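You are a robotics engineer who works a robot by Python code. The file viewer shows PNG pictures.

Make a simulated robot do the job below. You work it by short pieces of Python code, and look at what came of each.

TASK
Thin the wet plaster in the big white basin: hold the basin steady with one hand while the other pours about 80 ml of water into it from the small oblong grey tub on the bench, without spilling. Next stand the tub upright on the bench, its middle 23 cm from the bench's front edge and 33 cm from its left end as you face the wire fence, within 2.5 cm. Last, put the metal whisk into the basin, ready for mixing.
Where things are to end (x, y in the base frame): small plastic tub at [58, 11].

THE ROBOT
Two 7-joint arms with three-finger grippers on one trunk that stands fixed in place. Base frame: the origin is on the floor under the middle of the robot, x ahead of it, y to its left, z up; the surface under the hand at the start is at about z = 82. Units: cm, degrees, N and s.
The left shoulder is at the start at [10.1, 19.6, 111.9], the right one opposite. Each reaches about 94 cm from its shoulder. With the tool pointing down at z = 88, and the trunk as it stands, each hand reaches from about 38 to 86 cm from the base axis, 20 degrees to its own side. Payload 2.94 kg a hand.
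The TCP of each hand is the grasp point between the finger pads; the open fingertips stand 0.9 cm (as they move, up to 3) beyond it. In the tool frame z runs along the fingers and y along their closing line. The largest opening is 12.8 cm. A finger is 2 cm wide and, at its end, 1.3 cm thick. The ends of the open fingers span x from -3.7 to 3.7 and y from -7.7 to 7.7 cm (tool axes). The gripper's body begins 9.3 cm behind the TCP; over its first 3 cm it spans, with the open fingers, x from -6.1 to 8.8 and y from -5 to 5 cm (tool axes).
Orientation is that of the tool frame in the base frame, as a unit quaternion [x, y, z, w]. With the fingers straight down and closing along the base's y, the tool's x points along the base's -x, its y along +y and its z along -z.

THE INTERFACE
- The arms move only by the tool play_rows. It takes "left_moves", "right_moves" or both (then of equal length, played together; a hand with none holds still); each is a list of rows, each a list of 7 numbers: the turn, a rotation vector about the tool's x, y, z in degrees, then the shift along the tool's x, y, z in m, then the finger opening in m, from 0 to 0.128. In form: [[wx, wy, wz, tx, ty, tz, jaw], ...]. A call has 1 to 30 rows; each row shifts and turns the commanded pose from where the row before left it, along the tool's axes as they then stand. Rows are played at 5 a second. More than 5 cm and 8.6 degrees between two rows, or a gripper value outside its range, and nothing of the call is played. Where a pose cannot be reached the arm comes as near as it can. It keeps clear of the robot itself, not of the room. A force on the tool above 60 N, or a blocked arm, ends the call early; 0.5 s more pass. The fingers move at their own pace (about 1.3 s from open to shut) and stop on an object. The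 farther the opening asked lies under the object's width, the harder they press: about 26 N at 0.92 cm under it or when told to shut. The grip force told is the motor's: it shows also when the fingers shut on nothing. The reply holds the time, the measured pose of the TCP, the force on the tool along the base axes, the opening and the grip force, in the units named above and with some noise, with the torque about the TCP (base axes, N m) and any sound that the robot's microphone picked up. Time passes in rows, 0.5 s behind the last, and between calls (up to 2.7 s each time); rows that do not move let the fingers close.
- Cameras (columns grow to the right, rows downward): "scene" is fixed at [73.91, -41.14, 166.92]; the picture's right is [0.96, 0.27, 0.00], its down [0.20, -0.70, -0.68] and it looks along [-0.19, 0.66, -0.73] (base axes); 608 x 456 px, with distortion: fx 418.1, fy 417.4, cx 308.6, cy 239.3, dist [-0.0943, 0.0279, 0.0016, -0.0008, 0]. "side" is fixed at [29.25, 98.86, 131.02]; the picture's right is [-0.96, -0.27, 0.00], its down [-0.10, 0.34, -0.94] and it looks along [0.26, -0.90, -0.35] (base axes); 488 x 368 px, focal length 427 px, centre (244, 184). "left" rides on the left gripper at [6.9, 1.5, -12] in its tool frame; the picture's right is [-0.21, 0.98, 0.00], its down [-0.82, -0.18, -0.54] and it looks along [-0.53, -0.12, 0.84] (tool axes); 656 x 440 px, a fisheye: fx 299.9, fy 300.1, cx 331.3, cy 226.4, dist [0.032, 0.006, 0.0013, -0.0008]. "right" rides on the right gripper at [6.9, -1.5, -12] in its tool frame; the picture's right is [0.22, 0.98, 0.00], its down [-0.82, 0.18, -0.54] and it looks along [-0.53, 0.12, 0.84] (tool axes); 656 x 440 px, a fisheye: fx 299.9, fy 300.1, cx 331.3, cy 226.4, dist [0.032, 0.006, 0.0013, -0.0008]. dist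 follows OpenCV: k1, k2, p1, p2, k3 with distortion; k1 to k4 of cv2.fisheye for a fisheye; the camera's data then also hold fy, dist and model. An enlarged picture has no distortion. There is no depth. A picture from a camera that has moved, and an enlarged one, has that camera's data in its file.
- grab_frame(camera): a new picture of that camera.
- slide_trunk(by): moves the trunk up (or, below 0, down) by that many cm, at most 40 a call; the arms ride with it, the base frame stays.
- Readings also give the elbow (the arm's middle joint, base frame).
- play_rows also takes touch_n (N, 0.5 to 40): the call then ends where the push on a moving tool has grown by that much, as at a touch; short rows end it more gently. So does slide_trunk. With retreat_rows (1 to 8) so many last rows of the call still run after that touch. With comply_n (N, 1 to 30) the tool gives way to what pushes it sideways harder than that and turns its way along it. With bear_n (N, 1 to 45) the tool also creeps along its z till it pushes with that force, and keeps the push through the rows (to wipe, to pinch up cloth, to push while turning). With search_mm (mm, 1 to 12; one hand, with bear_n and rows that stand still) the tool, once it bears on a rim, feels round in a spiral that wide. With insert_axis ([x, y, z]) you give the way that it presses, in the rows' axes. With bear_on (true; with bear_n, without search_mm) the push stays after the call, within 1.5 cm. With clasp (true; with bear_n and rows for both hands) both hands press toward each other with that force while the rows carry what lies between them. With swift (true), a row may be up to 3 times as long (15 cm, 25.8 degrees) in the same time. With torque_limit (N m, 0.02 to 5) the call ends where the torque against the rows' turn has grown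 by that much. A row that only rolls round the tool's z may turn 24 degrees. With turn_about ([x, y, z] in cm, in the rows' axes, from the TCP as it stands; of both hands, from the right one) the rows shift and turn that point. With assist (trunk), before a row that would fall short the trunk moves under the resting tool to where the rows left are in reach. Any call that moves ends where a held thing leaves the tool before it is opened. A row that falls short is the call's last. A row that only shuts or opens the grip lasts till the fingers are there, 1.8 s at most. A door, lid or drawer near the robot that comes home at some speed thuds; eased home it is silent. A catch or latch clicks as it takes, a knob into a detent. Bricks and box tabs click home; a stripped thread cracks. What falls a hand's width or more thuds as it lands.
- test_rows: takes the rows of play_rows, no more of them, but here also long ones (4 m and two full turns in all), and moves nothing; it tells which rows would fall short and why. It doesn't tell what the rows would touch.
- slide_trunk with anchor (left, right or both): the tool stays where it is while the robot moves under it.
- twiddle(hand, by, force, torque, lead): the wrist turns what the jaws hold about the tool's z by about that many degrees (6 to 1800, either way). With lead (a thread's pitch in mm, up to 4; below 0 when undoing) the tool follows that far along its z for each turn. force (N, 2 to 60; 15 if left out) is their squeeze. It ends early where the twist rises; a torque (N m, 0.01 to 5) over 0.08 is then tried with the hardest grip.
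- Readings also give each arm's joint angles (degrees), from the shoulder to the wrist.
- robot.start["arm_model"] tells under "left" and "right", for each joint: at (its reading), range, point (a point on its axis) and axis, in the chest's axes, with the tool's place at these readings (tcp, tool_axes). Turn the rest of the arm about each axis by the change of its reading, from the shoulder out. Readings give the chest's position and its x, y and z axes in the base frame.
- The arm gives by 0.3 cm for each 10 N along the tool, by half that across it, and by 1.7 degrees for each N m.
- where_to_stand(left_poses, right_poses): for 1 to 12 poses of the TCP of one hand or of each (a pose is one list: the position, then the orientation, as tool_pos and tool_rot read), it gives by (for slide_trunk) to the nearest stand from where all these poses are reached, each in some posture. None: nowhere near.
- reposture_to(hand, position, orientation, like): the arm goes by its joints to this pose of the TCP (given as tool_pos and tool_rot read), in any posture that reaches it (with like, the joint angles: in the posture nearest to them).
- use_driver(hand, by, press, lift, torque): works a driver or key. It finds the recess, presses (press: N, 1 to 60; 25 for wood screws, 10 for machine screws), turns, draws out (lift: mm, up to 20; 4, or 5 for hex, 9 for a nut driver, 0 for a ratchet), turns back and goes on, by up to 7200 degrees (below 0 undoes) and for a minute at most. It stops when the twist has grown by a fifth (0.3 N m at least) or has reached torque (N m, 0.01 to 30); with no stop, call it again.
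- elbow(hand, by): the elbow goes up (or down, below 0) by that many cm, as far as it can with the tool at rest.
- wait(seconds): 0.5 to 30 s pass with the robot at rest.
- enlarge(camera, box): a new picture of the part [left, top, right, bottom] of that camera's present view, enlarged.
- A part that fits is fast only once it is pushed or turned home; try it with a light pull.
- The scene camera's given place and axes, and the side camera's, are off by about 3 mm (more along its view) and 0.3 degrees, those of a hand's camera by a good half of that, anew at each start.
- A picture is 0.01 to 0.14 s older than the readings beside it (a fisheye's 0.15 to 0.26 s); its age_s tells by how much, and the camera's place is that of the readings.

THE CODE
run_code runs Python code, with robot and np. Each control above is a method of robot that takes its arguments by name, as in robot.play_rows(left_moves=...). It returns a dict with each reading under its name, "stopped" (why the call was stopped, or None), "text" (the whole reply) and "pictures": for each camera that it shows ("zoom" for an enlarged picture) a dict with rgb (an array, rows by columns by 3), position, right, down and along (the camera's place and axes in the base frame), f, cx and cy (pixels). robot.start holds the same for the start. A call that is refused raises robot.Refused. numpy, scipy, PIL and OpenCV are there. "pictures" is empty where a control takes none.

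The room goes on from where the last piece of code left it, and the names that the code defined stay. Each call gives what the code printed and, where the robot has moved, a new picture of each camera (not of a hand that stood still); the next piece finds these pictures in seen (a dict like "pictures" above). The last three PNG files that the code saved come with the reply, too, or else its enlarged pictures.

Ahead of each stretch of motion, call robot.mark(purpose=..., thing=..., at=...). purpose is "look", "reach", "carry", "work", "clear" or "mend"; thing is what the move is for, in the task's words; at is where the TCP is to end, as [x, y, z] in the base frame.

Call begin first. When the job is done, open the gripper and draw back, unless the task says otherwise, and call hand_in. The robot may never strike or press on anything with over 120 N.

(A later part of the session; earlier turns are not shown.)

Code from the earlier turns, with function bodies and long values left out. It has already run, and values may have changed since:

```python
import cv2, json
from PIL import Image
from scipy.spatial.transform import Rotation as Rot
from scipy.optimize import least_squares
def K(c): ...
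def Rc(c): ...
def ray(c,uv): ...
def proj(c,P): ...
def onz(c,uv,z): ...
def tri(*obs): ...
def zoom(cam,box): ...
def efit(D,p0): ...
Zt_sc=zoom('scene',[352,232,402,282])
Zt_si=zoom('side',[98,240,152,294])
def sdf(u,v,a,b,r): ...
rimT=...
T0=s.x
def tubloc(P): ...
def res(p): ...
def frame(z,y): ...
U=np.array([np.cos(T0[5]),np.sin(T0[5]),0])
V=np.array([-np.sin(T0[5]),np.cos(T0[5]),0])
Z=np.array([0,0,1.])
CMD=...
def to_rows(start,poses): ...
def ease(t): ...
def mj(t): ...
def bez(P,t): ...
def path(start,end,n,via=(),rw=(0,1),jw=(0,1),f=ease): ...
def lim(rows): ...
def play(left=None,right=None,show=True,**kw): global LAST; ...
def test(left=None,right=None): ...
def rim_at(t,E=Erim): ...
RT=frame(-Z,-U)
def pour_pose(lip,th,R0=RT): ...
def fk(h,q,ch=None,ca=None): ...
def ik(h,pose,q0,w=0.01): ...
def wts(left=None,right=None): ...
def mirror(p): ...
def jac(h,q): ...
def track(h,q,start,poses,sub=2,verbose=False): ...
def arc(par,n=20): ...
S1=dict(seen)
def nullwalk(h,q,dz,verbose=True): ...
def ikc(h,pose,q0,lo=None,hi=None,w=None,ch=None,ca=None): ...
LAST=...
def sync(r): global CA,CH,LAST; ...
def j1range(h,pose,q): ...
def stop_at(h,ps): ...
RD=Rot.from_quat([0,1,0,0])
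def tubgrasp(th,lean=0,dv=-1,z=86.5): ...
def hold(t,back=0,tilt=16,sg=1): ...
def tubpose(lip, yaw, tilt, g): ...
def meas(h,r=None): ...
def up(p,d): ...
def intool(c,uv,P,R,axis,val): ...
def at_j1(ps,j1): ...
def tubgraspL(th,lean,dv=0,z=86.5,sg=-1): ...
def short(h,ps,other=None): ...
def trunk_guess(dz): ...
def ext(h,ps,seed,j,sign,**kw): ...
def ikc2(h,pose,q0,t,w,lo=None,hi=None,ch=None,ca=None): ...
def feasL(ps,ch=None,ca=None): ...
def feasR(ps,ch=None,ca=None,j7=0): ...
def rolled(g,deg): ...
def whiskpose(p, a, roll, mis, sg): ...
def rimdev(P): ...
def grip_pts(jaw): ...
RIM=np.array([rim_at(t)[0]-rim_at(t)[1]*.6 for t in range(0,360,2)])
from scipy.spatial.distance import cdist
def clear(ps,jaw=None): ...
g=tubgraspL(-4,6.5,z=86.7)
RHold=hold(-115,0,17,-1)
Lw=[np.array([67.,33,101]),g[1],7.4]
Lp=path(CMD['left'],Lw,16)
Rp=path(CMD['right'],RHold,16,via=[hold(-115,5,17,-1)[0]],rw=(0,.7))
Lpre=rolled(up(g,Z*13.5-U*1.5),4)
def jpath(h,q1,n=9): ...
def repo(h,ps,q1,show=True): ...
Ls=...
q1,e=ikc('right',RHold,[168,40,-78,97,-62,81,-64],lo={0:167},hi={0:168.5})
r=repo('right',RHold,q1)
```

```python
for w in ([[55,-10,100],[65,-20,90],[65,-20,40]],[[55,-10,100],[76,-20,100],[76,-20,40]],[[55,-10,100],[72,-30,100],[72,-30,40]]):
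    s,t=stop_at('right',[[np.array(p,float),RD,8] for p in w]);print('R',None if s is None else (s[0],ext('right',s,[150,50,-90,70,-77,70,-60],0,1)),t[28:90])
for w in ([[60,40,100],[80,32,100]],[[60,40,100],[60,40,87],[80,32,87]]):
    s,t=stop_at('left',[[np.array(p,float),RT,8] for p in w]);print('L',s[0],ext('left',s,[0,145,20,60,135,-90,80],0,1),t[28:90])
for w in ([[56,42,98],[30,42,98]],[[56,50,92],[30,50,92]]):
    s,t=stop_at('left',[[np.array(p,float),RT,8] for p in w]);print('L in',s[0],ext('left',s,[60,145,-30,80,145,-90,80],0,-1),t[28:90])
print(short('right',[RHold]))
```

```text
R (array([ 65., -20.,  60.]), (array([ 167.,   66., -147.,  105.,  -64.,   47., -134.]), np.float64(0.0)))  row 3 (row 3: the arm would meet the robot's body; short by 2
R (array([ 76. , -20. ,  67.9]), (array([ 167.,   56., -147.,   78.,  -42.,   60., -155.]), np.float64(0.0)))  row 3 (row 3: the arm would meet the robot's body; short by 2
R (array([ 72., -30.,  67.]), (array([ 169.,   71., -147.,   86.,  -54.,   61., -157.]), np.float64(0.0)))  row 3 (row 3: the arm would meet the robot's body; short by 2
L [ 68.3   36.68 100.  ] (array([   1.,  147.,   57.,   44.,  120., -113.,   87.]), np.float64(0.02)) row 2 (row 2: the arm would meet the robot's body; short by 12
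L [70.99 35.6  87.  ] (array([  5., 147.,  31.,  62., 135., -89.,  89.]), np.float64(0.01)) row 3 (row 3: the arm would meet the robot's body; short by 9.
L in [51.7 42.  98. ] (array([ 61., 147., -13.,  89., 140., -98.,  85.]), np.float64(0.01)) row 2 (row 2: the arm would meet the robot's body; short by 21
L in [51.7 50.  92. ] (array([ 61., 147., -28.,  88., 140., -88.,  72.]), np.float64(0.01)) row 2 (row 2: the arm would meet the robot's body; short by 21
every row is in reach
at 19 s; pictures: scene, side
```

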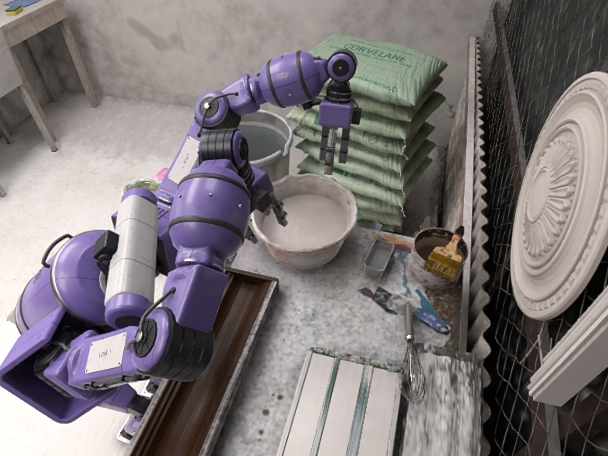

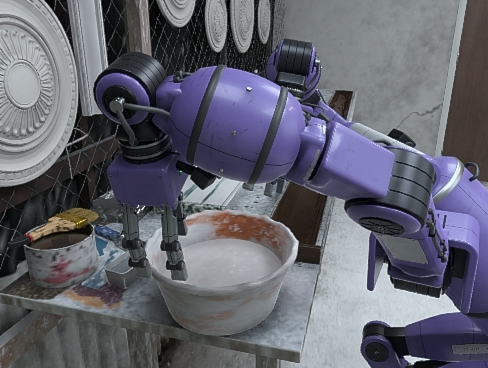

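```python
robot.mark(purpose='reach',thing='big white basin',at=[float(x) for x in RHold[0]])
done=False
for back in (0,4.5):
    goal=hold(-115,back,17,-1)
    for j1 in (169.7,169.95,169.2,167.5):
        q1,e=ikc('right',goal,[j1,40,-78,97,-62,81,-64],lo={0:j1-.03},hi={0:j1+.03})
        try:
            r=repo('right',goal,q1);done=True;print(back,j1);break
        except robot.Refused as ex: print(back,j1,ex)
    if done: break
```

```text
0 169.7 it found no way there; nothing moved
0 169.95 it found no way there; nothing moved
0 169.2 it found no way there; nothing moved
0 167.5 it found no way there; nothing moved
4.5 169.7 it found no way there; nothing moved
4.5 169.95 it found no way there; nothing moved
4.5 169.2 it found no way there; nothing moved
4.5 167.5 it found no way there; nothing moved
at 19 s; pictures: scene, side
```

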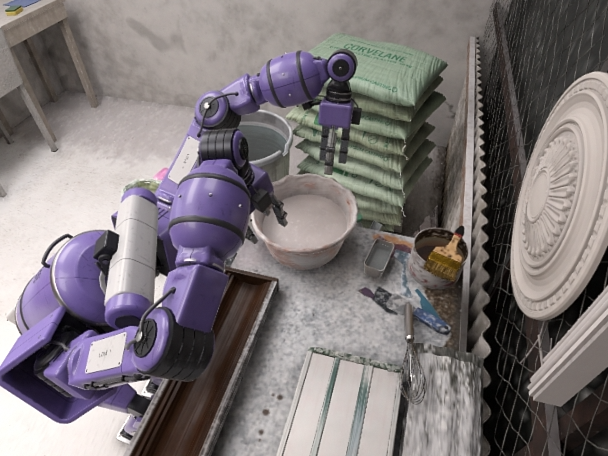

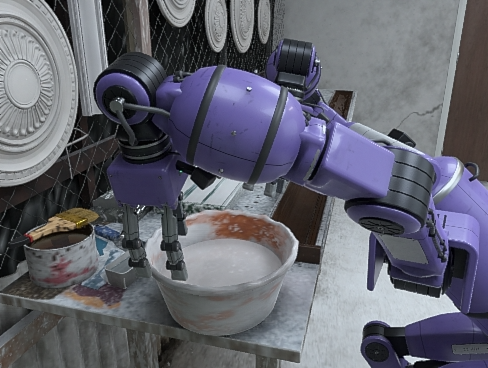

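```python
Rp=path(CMD['right'],RHold,5,via=[hold(-115,4,17,-1)[0]],rw=(0,.8))
test(None,Rp);print([clear(p)[0] for p in Rp])
robot.mark(purpose='reach',thing='big white basin',at=[float(x) for x in RHold[0]])
r=play(None,Rp);sync(r)
```

```text
{'right_moves': (np.float64(1.8), np.float64(2.4))} every row is in reach
[np.float64(4.81), np.float64(3.2), np.float64(1.99), np.float64(1.88), np.float64(1.87)]
right err [-0.16  0.1  -0.16] [ 0.08  0.18 -0.1 ]
clock: 20.3
left_tool_pos: [55.17, 47.61, 101.01]
left_tool_rot: [-0.046, 0.99, -0.131, -0.011]
left_contact_force: [0.3, -1.0, 0.2]
left_ft_torque: [-0.01, 0.03, 0.03]
left_finger_gap: 8.08
left_gripper_force: 0.1
left_joint angles: [44.3, 137.5, 0.6, 58.8, 144.5, -111.6, -0.7]
left_elbow: [25.57, 44.92, 111.26]
right_tool_pos: [47.79, 20.86, 94.03]
right_tool_rot: [0.172, 0.974, 0.146, 0.024]
right_contact_force: [0.1, 0.8, 0.7]
right_ft_torque: [0.01, -0.02, -0.03]
right_finger_gap: 5.95
right_gripper_force: 0.0
right_joint angles: [166.9, 39.0, -74.5, 97.9, -63.5, 83.1, -61.2]
right_elbow: [48.04, -18.83, 110.36]
right joints allow a turn about the tool's z of: [230.0, -20.0]
trunk travel left (down, up): [-10.0, 44.8]
chest position: [13.0, -0.03, 88.92]
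chest axes: [[0.7042, 0.0, -0.71], [0.0, 1.0, 0.0], [0.71, 0.0, 0.7042]]
stops so far: 3
at 20 s; pictures: scene, right, side
```

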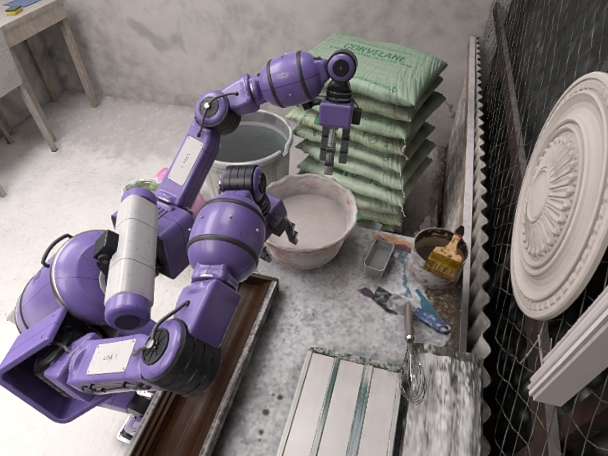

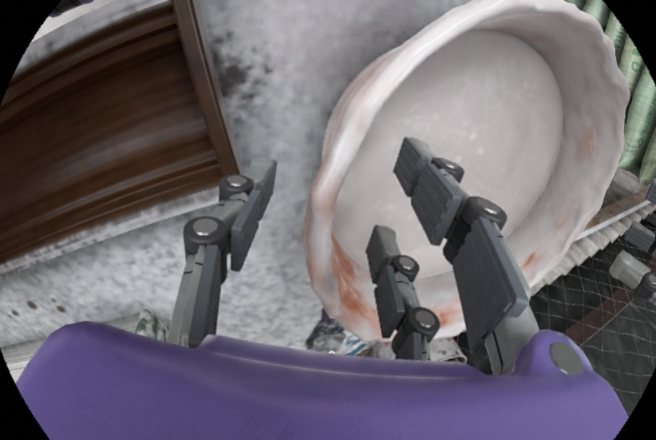

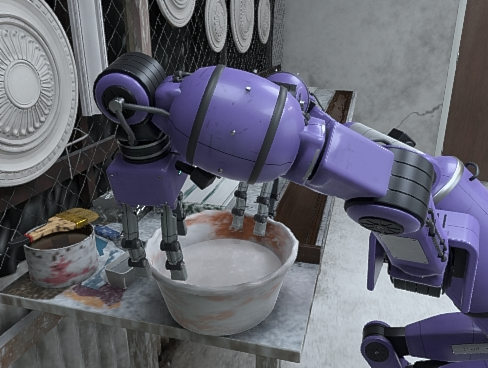

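```python
robot.mark(purpose='work',thing='big white basin',at=[float(x) for x in RHold[0]])
r=play(None,[[RHold[0],RHold[1],0.9]]);sync(r)
Lpre=rolled(up(g,Z*12.5-U*1.2),3.5)
Lp=path(CMD['left'],Lpre,15,via=[[68,35,101.5]])
print([clear(p)[0] for p in Lp]);test(Lp)
```

```text
right err [ 0.04  0.07 -0.12] [ 0.5  -0.5   1.58]
clock: 21.5
left_tool_pos: [55.38, 47.55, 100.92]
left_tool_rot: [-0.046, 0.99, -0.131, -0.011]
left_contact_force: [0.0, -0.2, -0.4]
left_mean force: [-0.06, -0.01, -0.19]
left_ft_torque: [-0.04, -0.03, 0.02]
left_finger_gap: 8.08
left_gripper_force: 0.1
left_joint angles: [44.3, 137.5, 0.6, 58.7, 144.5, -111.6, -0.7]
left_elbow: [25.57, 44.92, 111.26]
right_tool_pos: [47.99, 20.83, 94.07]
right_tool_rot: [0.157, 0.976, 0.151, 0.027]
right_contact_force: [-1.4, -0.5, 0.3]
right_mean force: [0.01, -0.1, 0.11]
right_ft_torque: [0.16, -0.33, 0.72]
right_finger_gap: 1.9
right_gripper_force: 25.9
right_joint angles: [166.6, 39.4, -74.1, 98.5, -63.9, 82.6, -62.7]
right_elbow: [48.21, -18.76, 109.99]
right joints allow a turn about the tool's z of: [230.0, -20.0]
trunk travel left (down, up): [-10.0, 44.8]
chest position: [13.0, -0.06, 88.91]
chest axes: [[0.7042, 0.0002, -0.71], [0.0, 1.0, 0.0003], [0.71, -0.0002, 0.7042]]
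stops so far: 3
[np.float64(3.35), np.float64(3.14), np.float64(2.91), np.float64(2.92), np.float64(2.95), np.float64(2.81), np.float64(2.68), np.float64(2.56), np.float64(2.44), np.float64(2.33), np.float64(2.04), np.float64(1.95), np.float64(2.0), np.float64(2.08), np.float64(2.12)]
{'left_moves': (np.float64(7.5), np.float64(2.6))} every row is in reach
at 21 s; pictures: scene, right, side
```

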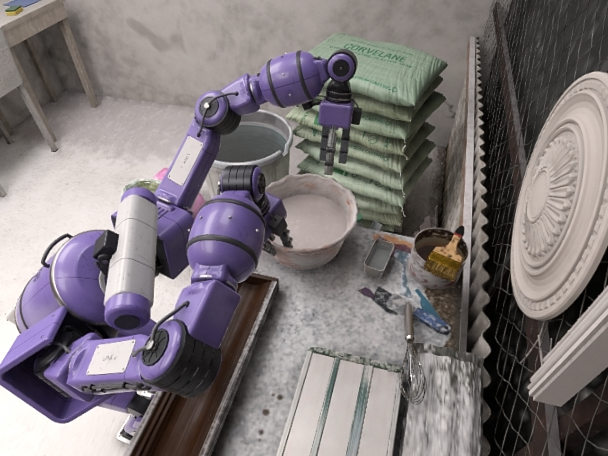

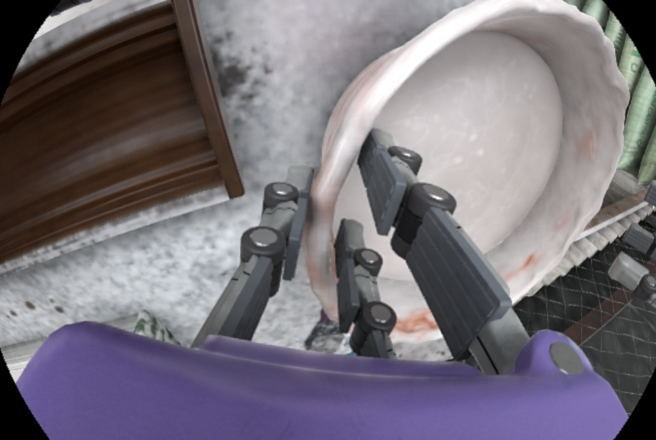

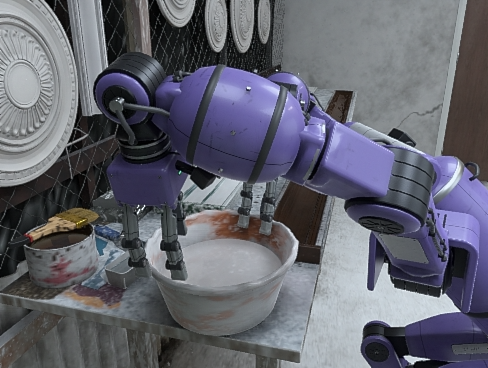

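```python
robot.mark(purpose='reach',thing='small oblong grey tub',at=[float(x) for x in g[0]])
r=play(Lp);sync(r)
```

```text
left err [-0.14 -0.1   0.04] [0.02 0.14 0.17]
clock: 24.9
left_tool_pos: [71.08, 31.72, 99.24]
left_tool_rot: [-0.642, 0.761, -0.088, 0.029]
left_contact_force: [-0.6, 0.0, 0.5]
left_ft_torque: [0.02, -0.01, 0.01]
left_finger_gap: 7.43
left_gripper_force: 0.0
left_joint angles: [6.9, 146.0, 48.9, 54.6, 129.4, -98.2, 93.4]
left_elbow: [36.44, 38.34, 110.4]
right_tool_pos: [47.99, 20.83, 94.07]
right_tool_rot: [0.159, 0.975, 0.15, 0.027]
right_contact_force: [-2.0, -1.4, -0.3]
right_ft_torque: [0.21, -0.33, 0.98]
right_finger_gap: 1.9
right_gripper_force: 25.8
right_joint angles: [166.6, 39.4, -74.1, 98.5, -63.9, 82.7, -62.5]
right_elbow: [48.21, -18.76, 109.99]
left joints allow a turn about the tool's z of: [120.0, -80.0]
trunk travel left (down, up): [-10.0, 44.8]
chest position: [12.99, -0.05, 88.93]
chest axes: [[0.7044, 0.0002, -0.7098], [0.0, 1.0, 0.0002], [0.7098, -0.0002, 0.7044]]
stops so far: 3
at 25 s; pictures: scene, left, side
```

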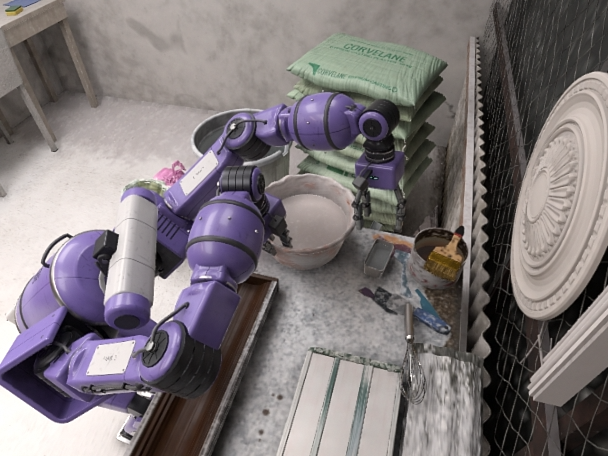

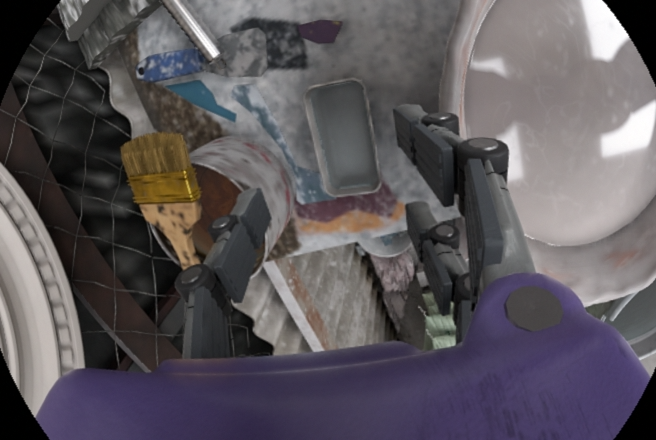

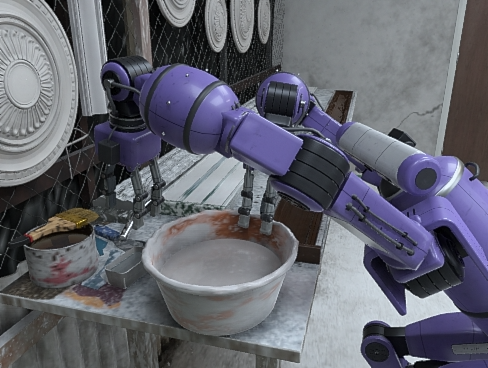

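```python
S4=dict(seen)
Zt_l2=zoom('left',[280,68,410,208]);Zw_l=zoom('left',[130,0,270,110])
r=robot.wait(seconds=4);print({k:v for k,v in r.items() if 'force' in k or 'torque' in k});TARE=r
print(Zt_l2['rgb'].shape,Zt_l2['f'],Zt_l2['position'])
```

```text
{'left_contact_force': [0.3, 0.1, -1.0], 'left_mean force': [-0.03, -0.1, -0.1], 'left_ft_torque': [-0.02, 0.0, 0.01], 'left_gripper_force': 0.1, 'right_contact_force': [-1.5, -3.0, -1.3], 'right_mean force': [-1.64, -2.56, 0.01], 'right_ft_torque': [0.2, -0.34, 0.94], 'right_gripper_force': 25.8}
(656, 656, 3) 1240.1 [ 66.68  26.3  111.02]
at 29 s; pictures: scene, side, 586_zoom.png, 587_zoom.png
```

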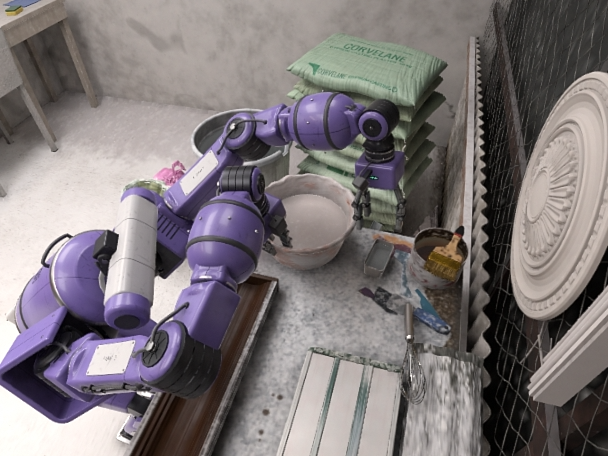

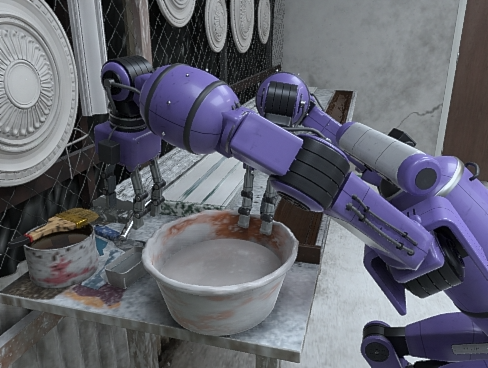

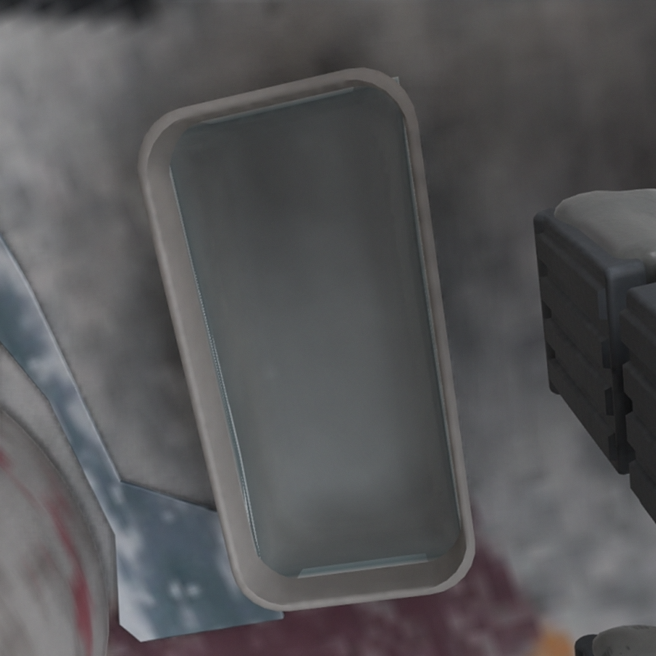

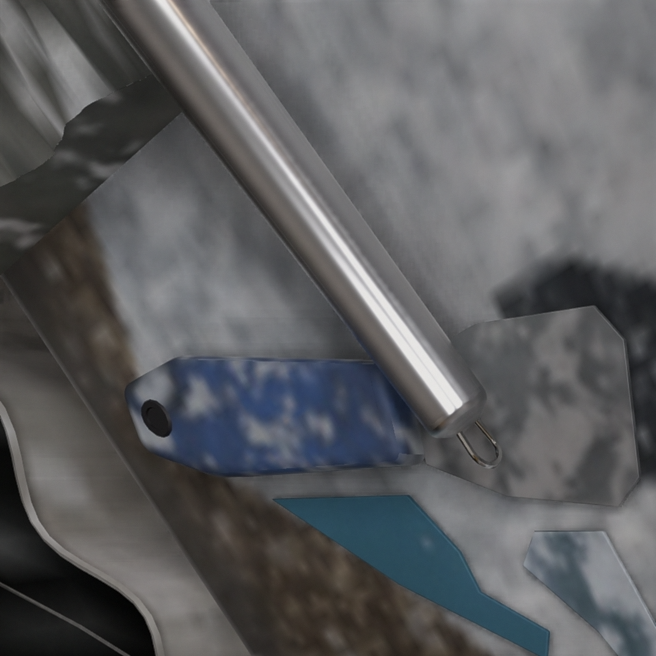

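```python
pts=[(138,165),(180,352),(228,560),(250,600),(290,611),(360,603),(440,592),(476,545),(447,340),(416,120),(395,82),(355,68),(260,88),(170,110)]
def fitrim(D,p0,fixz=None):
    def res(p):
        r=[];c_,s_=np.cos(p[5]),np.sin(p[5])
        for c,pp in D:
            for uv in pp:
                P=onz(c,uv,p[2])-p[:3]; r.append(sdf(c_*P[0]+s_*P[1],-s_*P[0]+c_*P[1],p[3],p[4],p[6]))
        if fixz: r.append(10*(p[2]-fixz))
        return r
    s=least_squares(res,p0);print(s.x,np.degrees(s.x[5]),np.abs(s.fun).max());return s.x
Tl=fitrim([(Zt_l2,pts)],T0,85.98)
for D in rimT: fitrim([D],T0,85.98)
Ta=fitrim(rimT+[(Zt_l2,pts)],T0)
def loc(T,P):
    c_,s_=np.cos(T[5]),np.sin(T[5]);P=P-T[:3];return np.array([c_*P[0]+s_*P[1],-s_*P[0]+c_*P[1],P[2]])
for z in (84.6,84.8,85.0):
    print(z,[loc(Tl,onz(Zt_l2,uv,z))[:2] for uv in [(360,561),(360,568),(230,440),(226,440),(280,104),(432,330),(398,77)]])
Tsc=fitrim([rimT[0]],T0,85.98);Tsi=fitrim([rimT[1]],T0,85.98)
for z in (84.6,84.8,85.0): print('corner tops',z,loc(Tsc,onz(Zt_sc,(345,374),z)),loc(Tsc,onz(Zt_sc,(186,318),z)),loc(Tsi,onz(Zt_si,(236,261),z)))
for z in (81.9,82.1): print('corner feet',z,loc(Tsc,onz(Zt_sc,(329,424),z)),loc(Tsc,onz(Zt_sc,(188,374),z)),loc(Tsi,onz(Zt_si,(245,335),z)),loc(Tsi,onz(Zt_si,(132,299),z)))
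a=cv2.resize(Zt_sc['rgb'][270:440,170:390],None,fx=3.5,fy=3.5,interpolation=cv2.INTER_CUBIC);b=cv2.resize(Zt_si['rgb'][175:345,90:310],None,fx=3.5,fy=3.5,interpolation=cv2.INTER_CUBIC)
Image.fromarray(np.clip(np.hstack([a,b])*1.6,0,255).astype(np.uint8)).save('corner.png')
```

```text
[72.46 31.12 85.98  2.7   5.19 -0.17  1.15] -9.71055870700238 0.02609777628142096
[72.34 31.71 85.98  2.69  5.19 -0.17  1.14] -9.719163344673913 0.024617421740024792
[72.47 31.77 85.98  2.68  5.2  -0.16  1.14] -9.292733966770202 0.015465597209119997
[72.44 31.31 85.98  2.67  5.17 -0.16  1.17] -9.228943725289675 0.014007672872810017
[72.43 31.45 85.92  2.7   5.22 -0.17  1.09] -9.515878247653779 0.36697253359180737
84.6 [array([0.06, 4.75]), array([0.09, 4.92]), array([2.44, 1.51]), array([2.53, 1.49]), array([-0.03, -4.82]), array([-2.3, -0.1]), array([-2.33, -4.82])]
84.8 [array([0.02, 4.67]), array([0.05, 4.84]), array([2.38, 1.45]), array([2.47, 1.44]), array([-0.07, -4.82]), array([-2.32, -0.14]), array([-2.35, -4.82])]
85.0 [array([-0.02,  4.59]), array([0.01, 4.76]), array([2.33, 1.4 ]), array([2.42, 1.38]), array([-0.1 , -4.83]), array([-2.34, -0.19]), array([-2.37, -4.83])]
[72.34 31.71 85.98  2.69  5.19 -0.17  1.14] -9.719163344673913 0.024617421740024792
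[72.47 31.77 85.98  2.68  5.2  -0.16  1.14] -9.292733966770202 0.015465597209119997
corner tops 84.6 [ 2.27 -4.56 -1.38] [-2.41 -4.57 -1.38] [-1.95  4.47 -1.38]
corner tops 84.8 [ 2.3  -4.72 -1.18] [-2.37 -4.73 -1.18] [-2.17  4.71 -1.18]
corner tops 85.0 [ 2.33 -4.89 -0.98] [-2.33 -4.9  -0.98] [-2.4   4.94 -0.98]
corner feet 81.9 [ 2.07 -4.28 -4.08] [-2.17 -4.3  -4.08] [-1.74  4.23 -4.08] [ 2.5   4.19 -4.08]
corner feet 82.1 [ 2.09 -4.44 -3.88] [-2.13 -4.46 -3.88] [-1.96  4.45 -3.88] [ 2.27  4.42 -3.88]
at 29 s; pictures: corner.png
```

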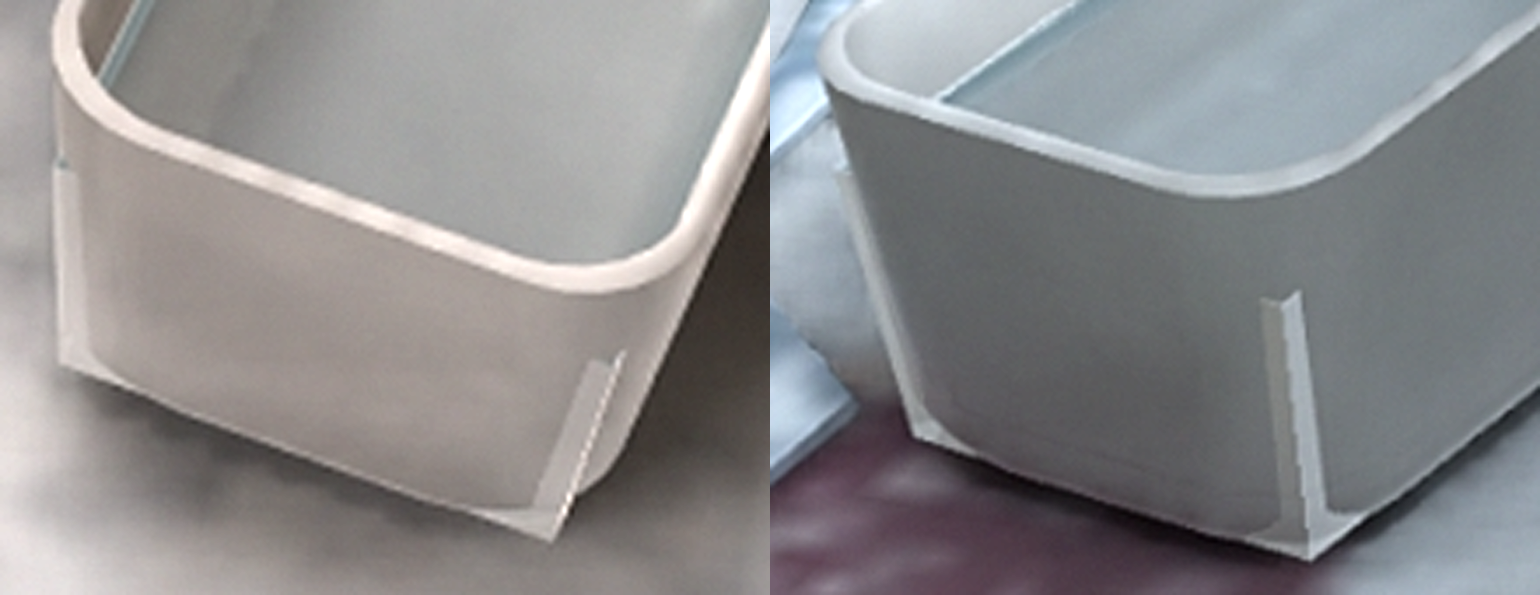

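```python
T0[:2]=[72.43,31.4]
g=tubgraspL(-4,6.5,z=86.6);g[2]=7.4
Lp=path(CMD['left'],g,9,via=[g[0]+Z*7+U*.2])
print([clear(p)[0] for p in Lp]);test(Lp)
robot.mark(purpose='reach',thing='small oblong grey tub',at=[float(x) for x in g[0]])
r=play(Lp);sync(r)
z1=zoom('side',[85,215,185,305])
```

```text
[np.float64(1.93), np.float64(1.63), np.float64(1.53), np.float64(1.12), np.float64(1.05), np.float64(0.54), np.float64(0.4), np.float64(0.7), np.float64(1.02)]
{'left_moves': (np.float64(0.6), np.float64(2.1))} every row is in reach
left err [ 0.03  0.01 -0.01] [ 0.03 -0.26  0.16]
clock: 31.1
left_tool_pos: [72.46, 31.41, 86.59]
left_tool_rot: [-0.644, 0.762, -0.067, 0.012]
left_contact_force: [0.6, -0.6, -1.0]
left_ft_torque: [0.0, 0.02, 0.0]
left_finger_gap: 7.43
left_gripper_force: 0.1
left_joint angles: [1.3, 142.4, 43.1, 68.1, 130.2, -84.0, 96.5]
left_elbow: [37.17, 40.42, 107.62]
right_tool_pos: [47.98, 20.84, 94.07]
right_tool_rot: [0.159, 0.975, 0.15, 0.026]
right_contact_force: [-2.2, -2.9, -0.3]
right_ft_torque: [0.25, -0.39, 0.93]
right_finger_gap: 1.9
right_gripper_force: 25.5
right_joint angles: [166.5, 39.4, -74.1, 98.5, -64.0, 82.6, -62.5]
right_elbow: [47.98, -19.09, 110.4]
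left joints allow a turn about the tool's z of: [10.0, -80.0]
trunk travel left (down, up): [-10.0, 44.8]
chest position: [12.88, 0.05, 89.05]
chest axes: [[0.7047, 0.0001, -0.7095], [0.0, 1.0, 0.0002], [0.7095, -0.0002, 0.7047]]
stops so far: 3
at 31 s; pictures: scene, left, side, 592_zoom.png
```

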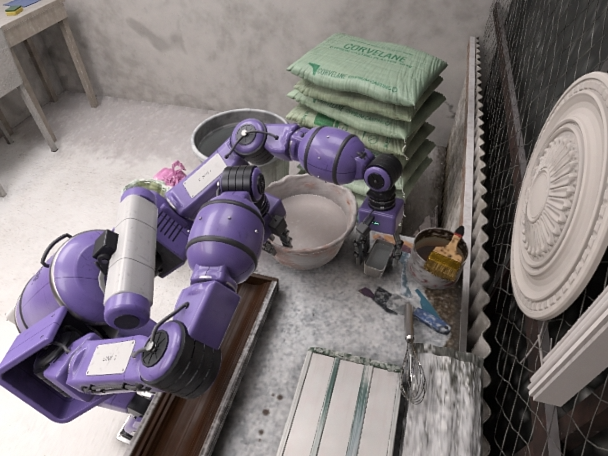

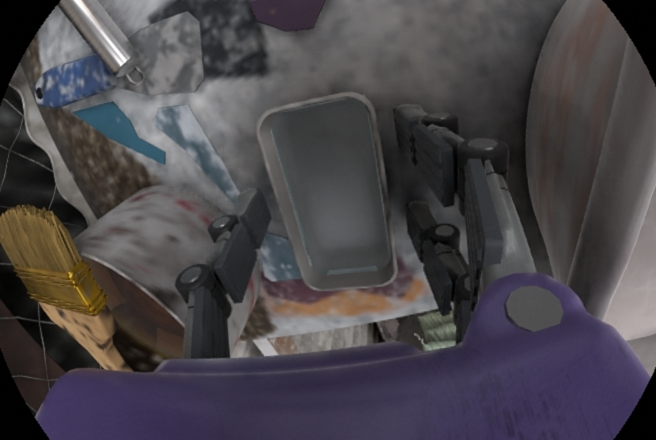

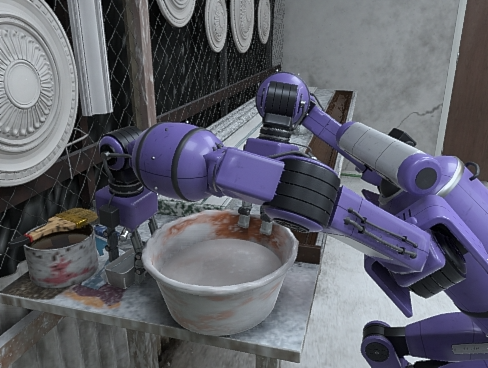

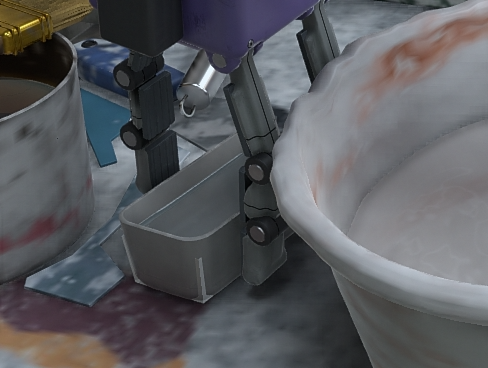

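```python
S5=dict(seen);Zg0=zoom('left',[225,80,435,300]);Pg0=meas('left')
robot.mark(purpose='reach',thing='small oblong grey tub',at=[float(x) for x in g[0]])
r=play([[g[0],g[1],5.7],[g[0],g[1],4.7]]);sync(r)
Zg1=zoom('left',[225,80,435,300]);Pg1=meas('left');z1=zoom('side',[85,215,185,305])
```

```text
left err [ 0.02 -0.06 -0.01] [ 0.03 -0.26  0.16]
clock: 32.4
left_tool_pos: [72.45, 31.34, 86.59]
left_tool_rot: [-0.644, 0.762, -0.067, 0.012]
left_contact_force: [-0.9, 0.7, 1.2]
left_mean force: [0.0, 0.0, 0.28]
left_ft_torque: [0.01, 0.04, 0.0]
left_finger_gap: 5.36
left_gripper_force: 15.2
left_joint angles: [1.2, 142.4, 43.1, 68.0, 130.2, -84.2, 96.4]
left_elbow: [37.29, 40.35, 107.61]
right_tool_pos: [47.98, 20.84, 94.06]
right_tool_rot: [0.159, 0.975, 0.15, 0.026]
right_contact_force: [-2.4, -2.6, 0.0]
right_mean force: [-2.06, -2.38, -0.1]
right_ft_torque: [0.24, -0.36, 0.91]
right_finger_gap: 1.9
right_gripper_force: 26.4
right_joint angles: [166.5, 39.4, -74.1, 98.5, -64.0, 82.6, -62.5]
right_elbow: [47.98, -19.09, 110.4]
left joints allow a turn about the tool's z of: [10.0, -80.0]
trunk travel left (down, up): [-10.0, 44.8]
chest position: [12.87, 0.05, 89.05]
chest axes: [[0.7048, 0.0002, -0.7095], [0.0, 1.0, 0.0003], [0.7095, -0.0002, 0.7048]]
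stops so far: 3
at 32 s; pictures: scene, left, side, 594_zoom.png, 596_zoom.png, 597_zoom.png
```

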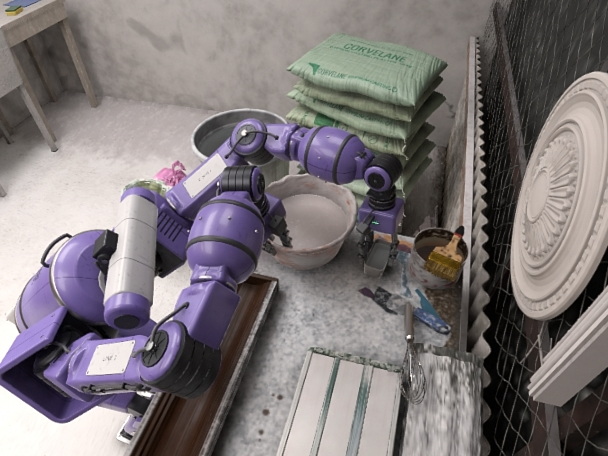

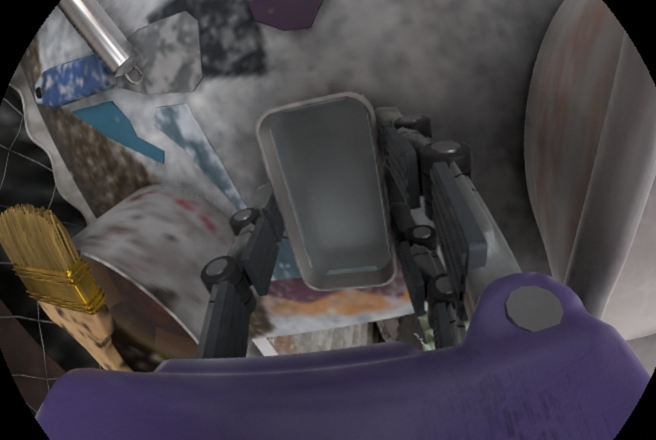

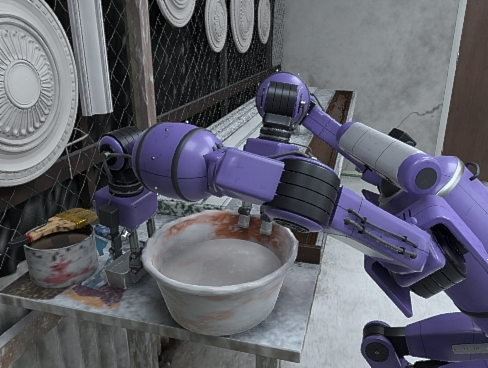

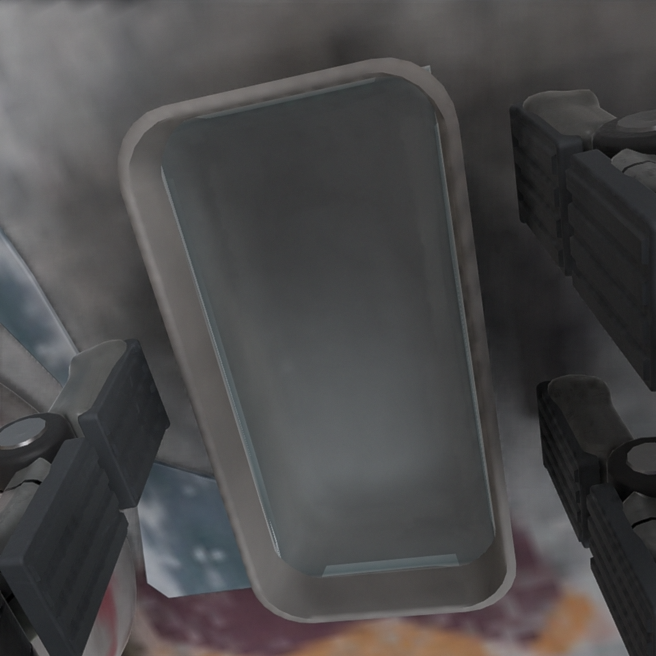

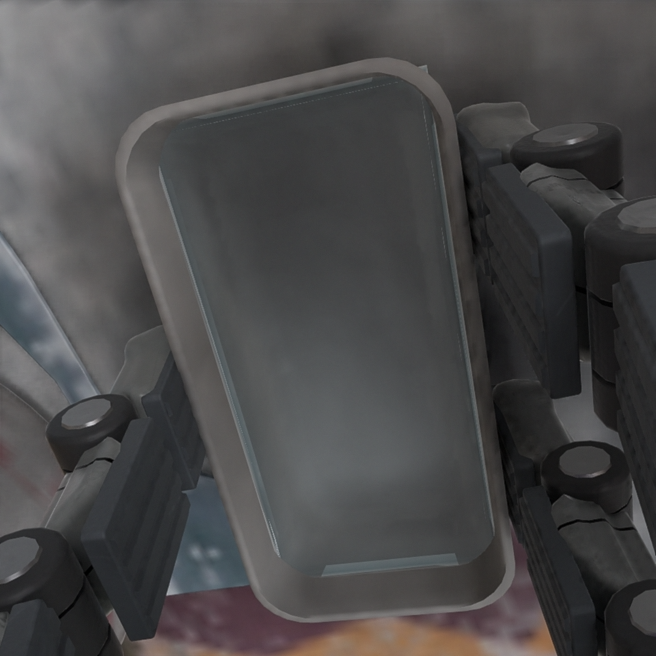

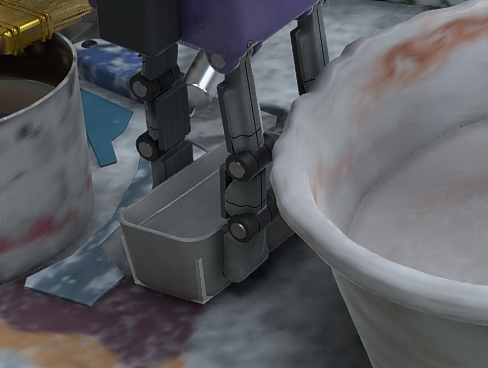

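```python
g[2]=4.7
Pc,e=tri((S1['scene'],(269,64)),(S1['side'],(275,66)));R_=Rot.from_quat([-0.242,0.97,0.002,-0.002]);print('cam box',R_.inv().apply(Pc-[48.01,47.01,112.9]),e)
def boxpts(x,y,z,n=6): return np.array([[a,b,c] for a in np.linspace(*x,n) for b in np.linspace(*y,n) for c in np.linspace(*z,n)])
def handpts(ps,s):
    G=np.vstack([grip_pts(max(ps[2],1.9)),boxpts((-7,5.5),(-5,5),(-17,-9.3),8),boxpts((6,11.5),(s*2-2.3,s*2+2.3),(-16.5,-11)),boxpts((-6,6),(-6,6),(-29,-18),8)])
    return ps[0]+ps[1].apply(G)
HR=handpts(CMD['right'],-1)
TUBL=g[1].inv().apply(np.array([T0[:3]+U*u+V*v+Z*z for u in (-2.7,0,2.7) for v in np.linspace(-5.2,5.2,9) for z in (0,-2,-4.1)])-g[0])
def chk(ps):
    P=ps[0]+ps[1].apply(TUBL);H_=handpts(ps,1)
    return dict(tub_rim=round(cdist(P,RIM).min()-.7,1),tub_z=round(P[:,2].min(),1),hand_rim=round(cdist(H_,RIM).min()-.7,1),hands=round(cdist(H_,HR).min(),1))
def spline(keys,ts,n,f=mj):
    P=np.array([k[0] for k in keys]);Rv=np.array([(k[1]*keys[0][1].inv()).as_rotvec() for k in keys])
    from scipy.interpolate import PchipInterpolator as Pc_
    cs=Pc_(ts,np.c_[P,Rv,[k[2] for k in keys]]);out=[]
    for i in range(1,n+1):
        v=cs(f(i/n)*ts[-1]);out.append([v[:3],Rot.from_rotvec(v[3:6])*keys[0][1],float(v[6])])
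    return out
YAW=15
Pov=tubpose([55.5,37.5,99.0],YAW,0,g)
keys=[g,rolled(up(g,Z*6+U*.1),2),rolled(up(g,Z*11.5-U*.8),4),rolled(up(g,Z*14-U*4),3),tubpose([62,37.3,100.1],8,0,g),Pov]
ts=np.r_[0,np.cumsum([np.linalg.norm(a[0]-b[0]) for a,b in zip(keys[:-1],keys[1:])])]
Lp=spline(keys,ts,26,f=ease)
for p in Lp[::2]: print(p[0],{k:float(v) for k,v in chk(p).items()},ext('left',p,[5,145,40,60,130,-90,90],0,1)[0][[0,5]])
pour=[tubpose([55.3,37.5,z],YAW,t,g) for t,z in ((6,97),(12,95.5),(25,94.8),(42,94.3),(50,94.3))]
for p in pour: print(p[0],{k:float(v) for k,v in chk(p).items()},feasL(p))
test(Lp[1::2]+pour)
```

```text
cam box [  7.54   2.52 -13.3 ] [0.12, 0.12]
[72.44 31.4  86.72] {'tub_rim': 8.6, 'tub_z': 82.0, 'hand_rim': 1.6, 'hands': 9.6} [  7. -80.]
[72.47 31.39 87.65] {'tub_rim': 7.8, 'tub_z': 82.9, 'hand_rim': 1.9, 'hands': 9.5} [  7. -81.]
[72.51 31.39 89.34] {'tub_rim': 6.6, 'tub_z': 84.6, 'hand_rim': 1.9, 'hands': 9.5} [  8. -83.]
[72.53 31.38 91.64] {'tub_rim': 5.2, 'tub_z': 86.8, 'hand_rim': 2.3, 'hands': 9.5} [  8. -86.]
[72.42 31.4  94.48] {'tub_rim': 4.3, 'tub_z': 89.6, 'hand_rim': 2.8, 'hands': 9.5} [  8. -90.]
[71.82 31.5  97.55] {'tub_rim': 3.9, 'tub_z': 92.7, 'hand_rim': 3.3, 'hands': 9.2} [  9. -93.]
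[ 69.89  31.89 100.06] {'tub_rim': 2.3, 'tub_z': 95.2, 'hand_rim': 2.7, 'hands': 8.1} [ 13. -96.]
[ 66.89  32.11 100.66] {'tub_rim': 1.2, 'tub_z': 95.8, 'hand_rim': 2.4, 'hands': 6.2} [ 23. -96.]
[ 63.73  32.16 100.71] {'tub_rim': 1.4, 'tub_z': 96.0, 'hand_rim': 3.6, 'hands': 4.4} [ 31. -95.]
[ 60.93  32.23 100.68] {'tub_rim': 1.4, 'tub_z': 96.0, 'hand_rim': 3.5, 'hands': 2.8} [ 39. -94.]
[ 58.66  32.31 100.33] {'tub_rim': 1.6, 'tub_z': 95.6, 'hand_rim': 3.8, 'hands': 2.2} [ 46. -92.]
[57.   32.38 99.91] {'tub_rim': 2.5, 'tub_z': 95.2, 'hand_rim': 4.4, 'hands': 1.7} [ 51. -91.]
[56.11 32.42 99.66] {'tub_rim': 3.1, 'tub_z': 94.9, 'hand_rim': 4.9, 'hands': 1.3} [ 53. -91.]
[55.78 32.52 98.15] {'tub_rim': 3.0, 'tub_z': 92.9, 'hand_rim': 4.4, 'hands': 2.5} (array([ 57., 145.,  -2.,  93., 147., -88., 111.]), np.float64(0.0))
[55.76 32.66 97.17] {'tub_rim': 2.8, 'tub_z': 91.5, 'hand_rim': 4.1, 'hands': 3.7} (array([ 58., 126.,  13.,  93., 134., -96., 123.]), np.float64(0.0))
[55.72 33.16 97.52] {'tub_rim': 3.1, 'tub_z': 91.0, 'hand_rim': 4.4, 'hands': 6.0} (array([  49.,  111.,   33.,   91.,  132., -101.,  129.]), np.float64(0.0))
[55.62 34.14 98.17] {'tub_rim': 4.9, 'tub_z': 91.2, 'hand_rim': 4.8, 'hands': 7.4} (array([ 38., 102.,  46.,  88., 137., -99., 129.]), np.float64(0.0))
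[55.57 34.71 98.61] {'tub_rim': 5.3, 'tub_z': 91.6, 'hand_rim': 4.1, 'hands': 8.0} (array([ 35.,  99.,  50.,  87., 141., -96., 128.]), np.float64(0.0))
{'left_moves': (np.float64(17.0), np.float64(3.4))} every row is in reach
at 32 s; pictures: scene, side
```

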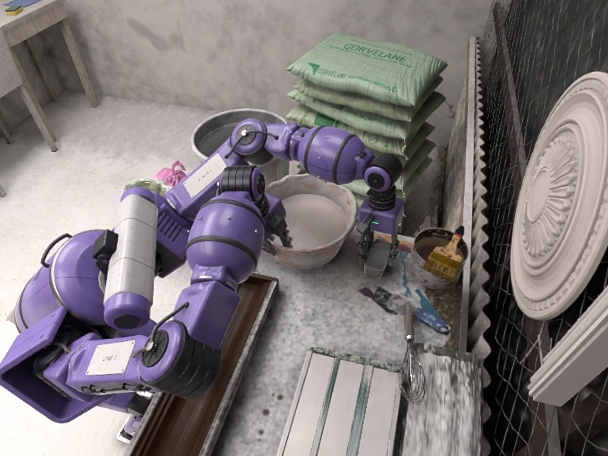

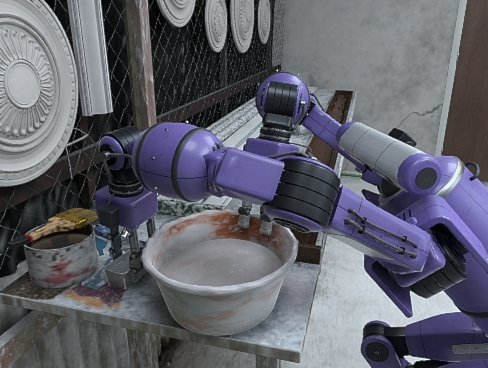

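```python
def handpts(ps,s):
    G=np.vstack([grip_pts(max(ps[2],1.9)),boxpts((-7,5.5),(-5,5),(-17,-9.3),8),boxpts((5.3,10),(s*2-2.3,s*2+2.3),(-16,-11)),boxpts((-6,6),(-6,6),(-29,-18),8)])
    return ps[0]+ps[1].apply(G)
LIP=[56.0,38.8]
Pov=tubpose(LIP+[98.3],YAW,0,g)
keys=[g,rolled(up(g,Z*6+U*.1),2),rolled(up(g,Z*12-U*.8),4),rolled(up(g,Z*14.6-U*4),3),tubpose([62,38.2,100.6],8,0,g),Pov]
ts=np.r_[0,np.cumsum([np.linalg.norm(a[0]-b[0]) for a,b in zip(keys[:-1],keys[1:])])]
Lp=spline(keys,ts,27,f=ease)
C=[chk(p) for p in Lp];print({k:float(min(c[k] for c in C)) for k in C[0]})
t=short('left',Lp+[tubpose(LIP+[95.5],YAW,12,g),tubpose(LIP+[94.5],YAW,48,g)]);print(t)
if 'every row' in t:
    robot.mark(purpose='carry',thing='small oblong grey tub',at=[float(x) for x in Pov[0]])
    r=play(Lp);sync(r)
    if not r['stopped']:
        W0=robot.wait(seconds=6);print(W0['left_mean force'])
    Zg2=zoom('left',[225,80,435,300]);Pg2=meas('left');z1=zoom('side',[140,170,260,280])
```

```text
{'tub_rim': 1.7, 'tub_z': 82.0, 'hand_rim': 1.6, 'hands': 3.9}
every row is in reach
left err [0.14 0.05 0.08] [-0.11 -0.06 -0.22]
clock: 38.3
left_tool_pos: [56.63, 33.77, 99.0]
left_tool_rot: [0.736, -0.674, 0.065, -0.018]
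left_contact_force: [0.5, -0.1, -1.3]
left_ft_torque: [0.03, -0.03, 0.01]
left_finger_gap: 5.36
left_gripper_force: 16.0
left_joint angles: [33.7, 126.0, 43.5, 88.5, 122.4, -107.9, 126.1]
left_elbow: [27.2, 47.9, 106.56]
right_tool_pos: [47.97, 20.84, 94.07]
right_tool_rot: [0.16, 0.975, 0.152, 0.027]
right_contact_force: [-2.8, -2.4, 0.7]
right_ft_torque: [0.23, -0.26, 0.95]
right_finger_gap: 1.9
right_gripper_force: 25.7
right_joint angles: [166.6, 39.4, -74.0, 98.5, -63.9, 82.7, -62.4]
right_elbow: [48.21, -19.0, 109.86]
left joints allow a turn about the tool's z of: [300.0, -60.0]
trunk travel left (down, up): [-10.0, 44.8]
chest position: [13.0, 0.05, 88.92]
chest axes: [[0.7041, 0.0001, -0.7101], [0.0, 1.0, 0.0002], [0.7101, -0.0001, 0.7041]]
stops so far: 3
[0.05, -0.01, -1.29]
at 44 s; pictures: scene, left, side, 604_zoom.png, 605_zoom.png
```

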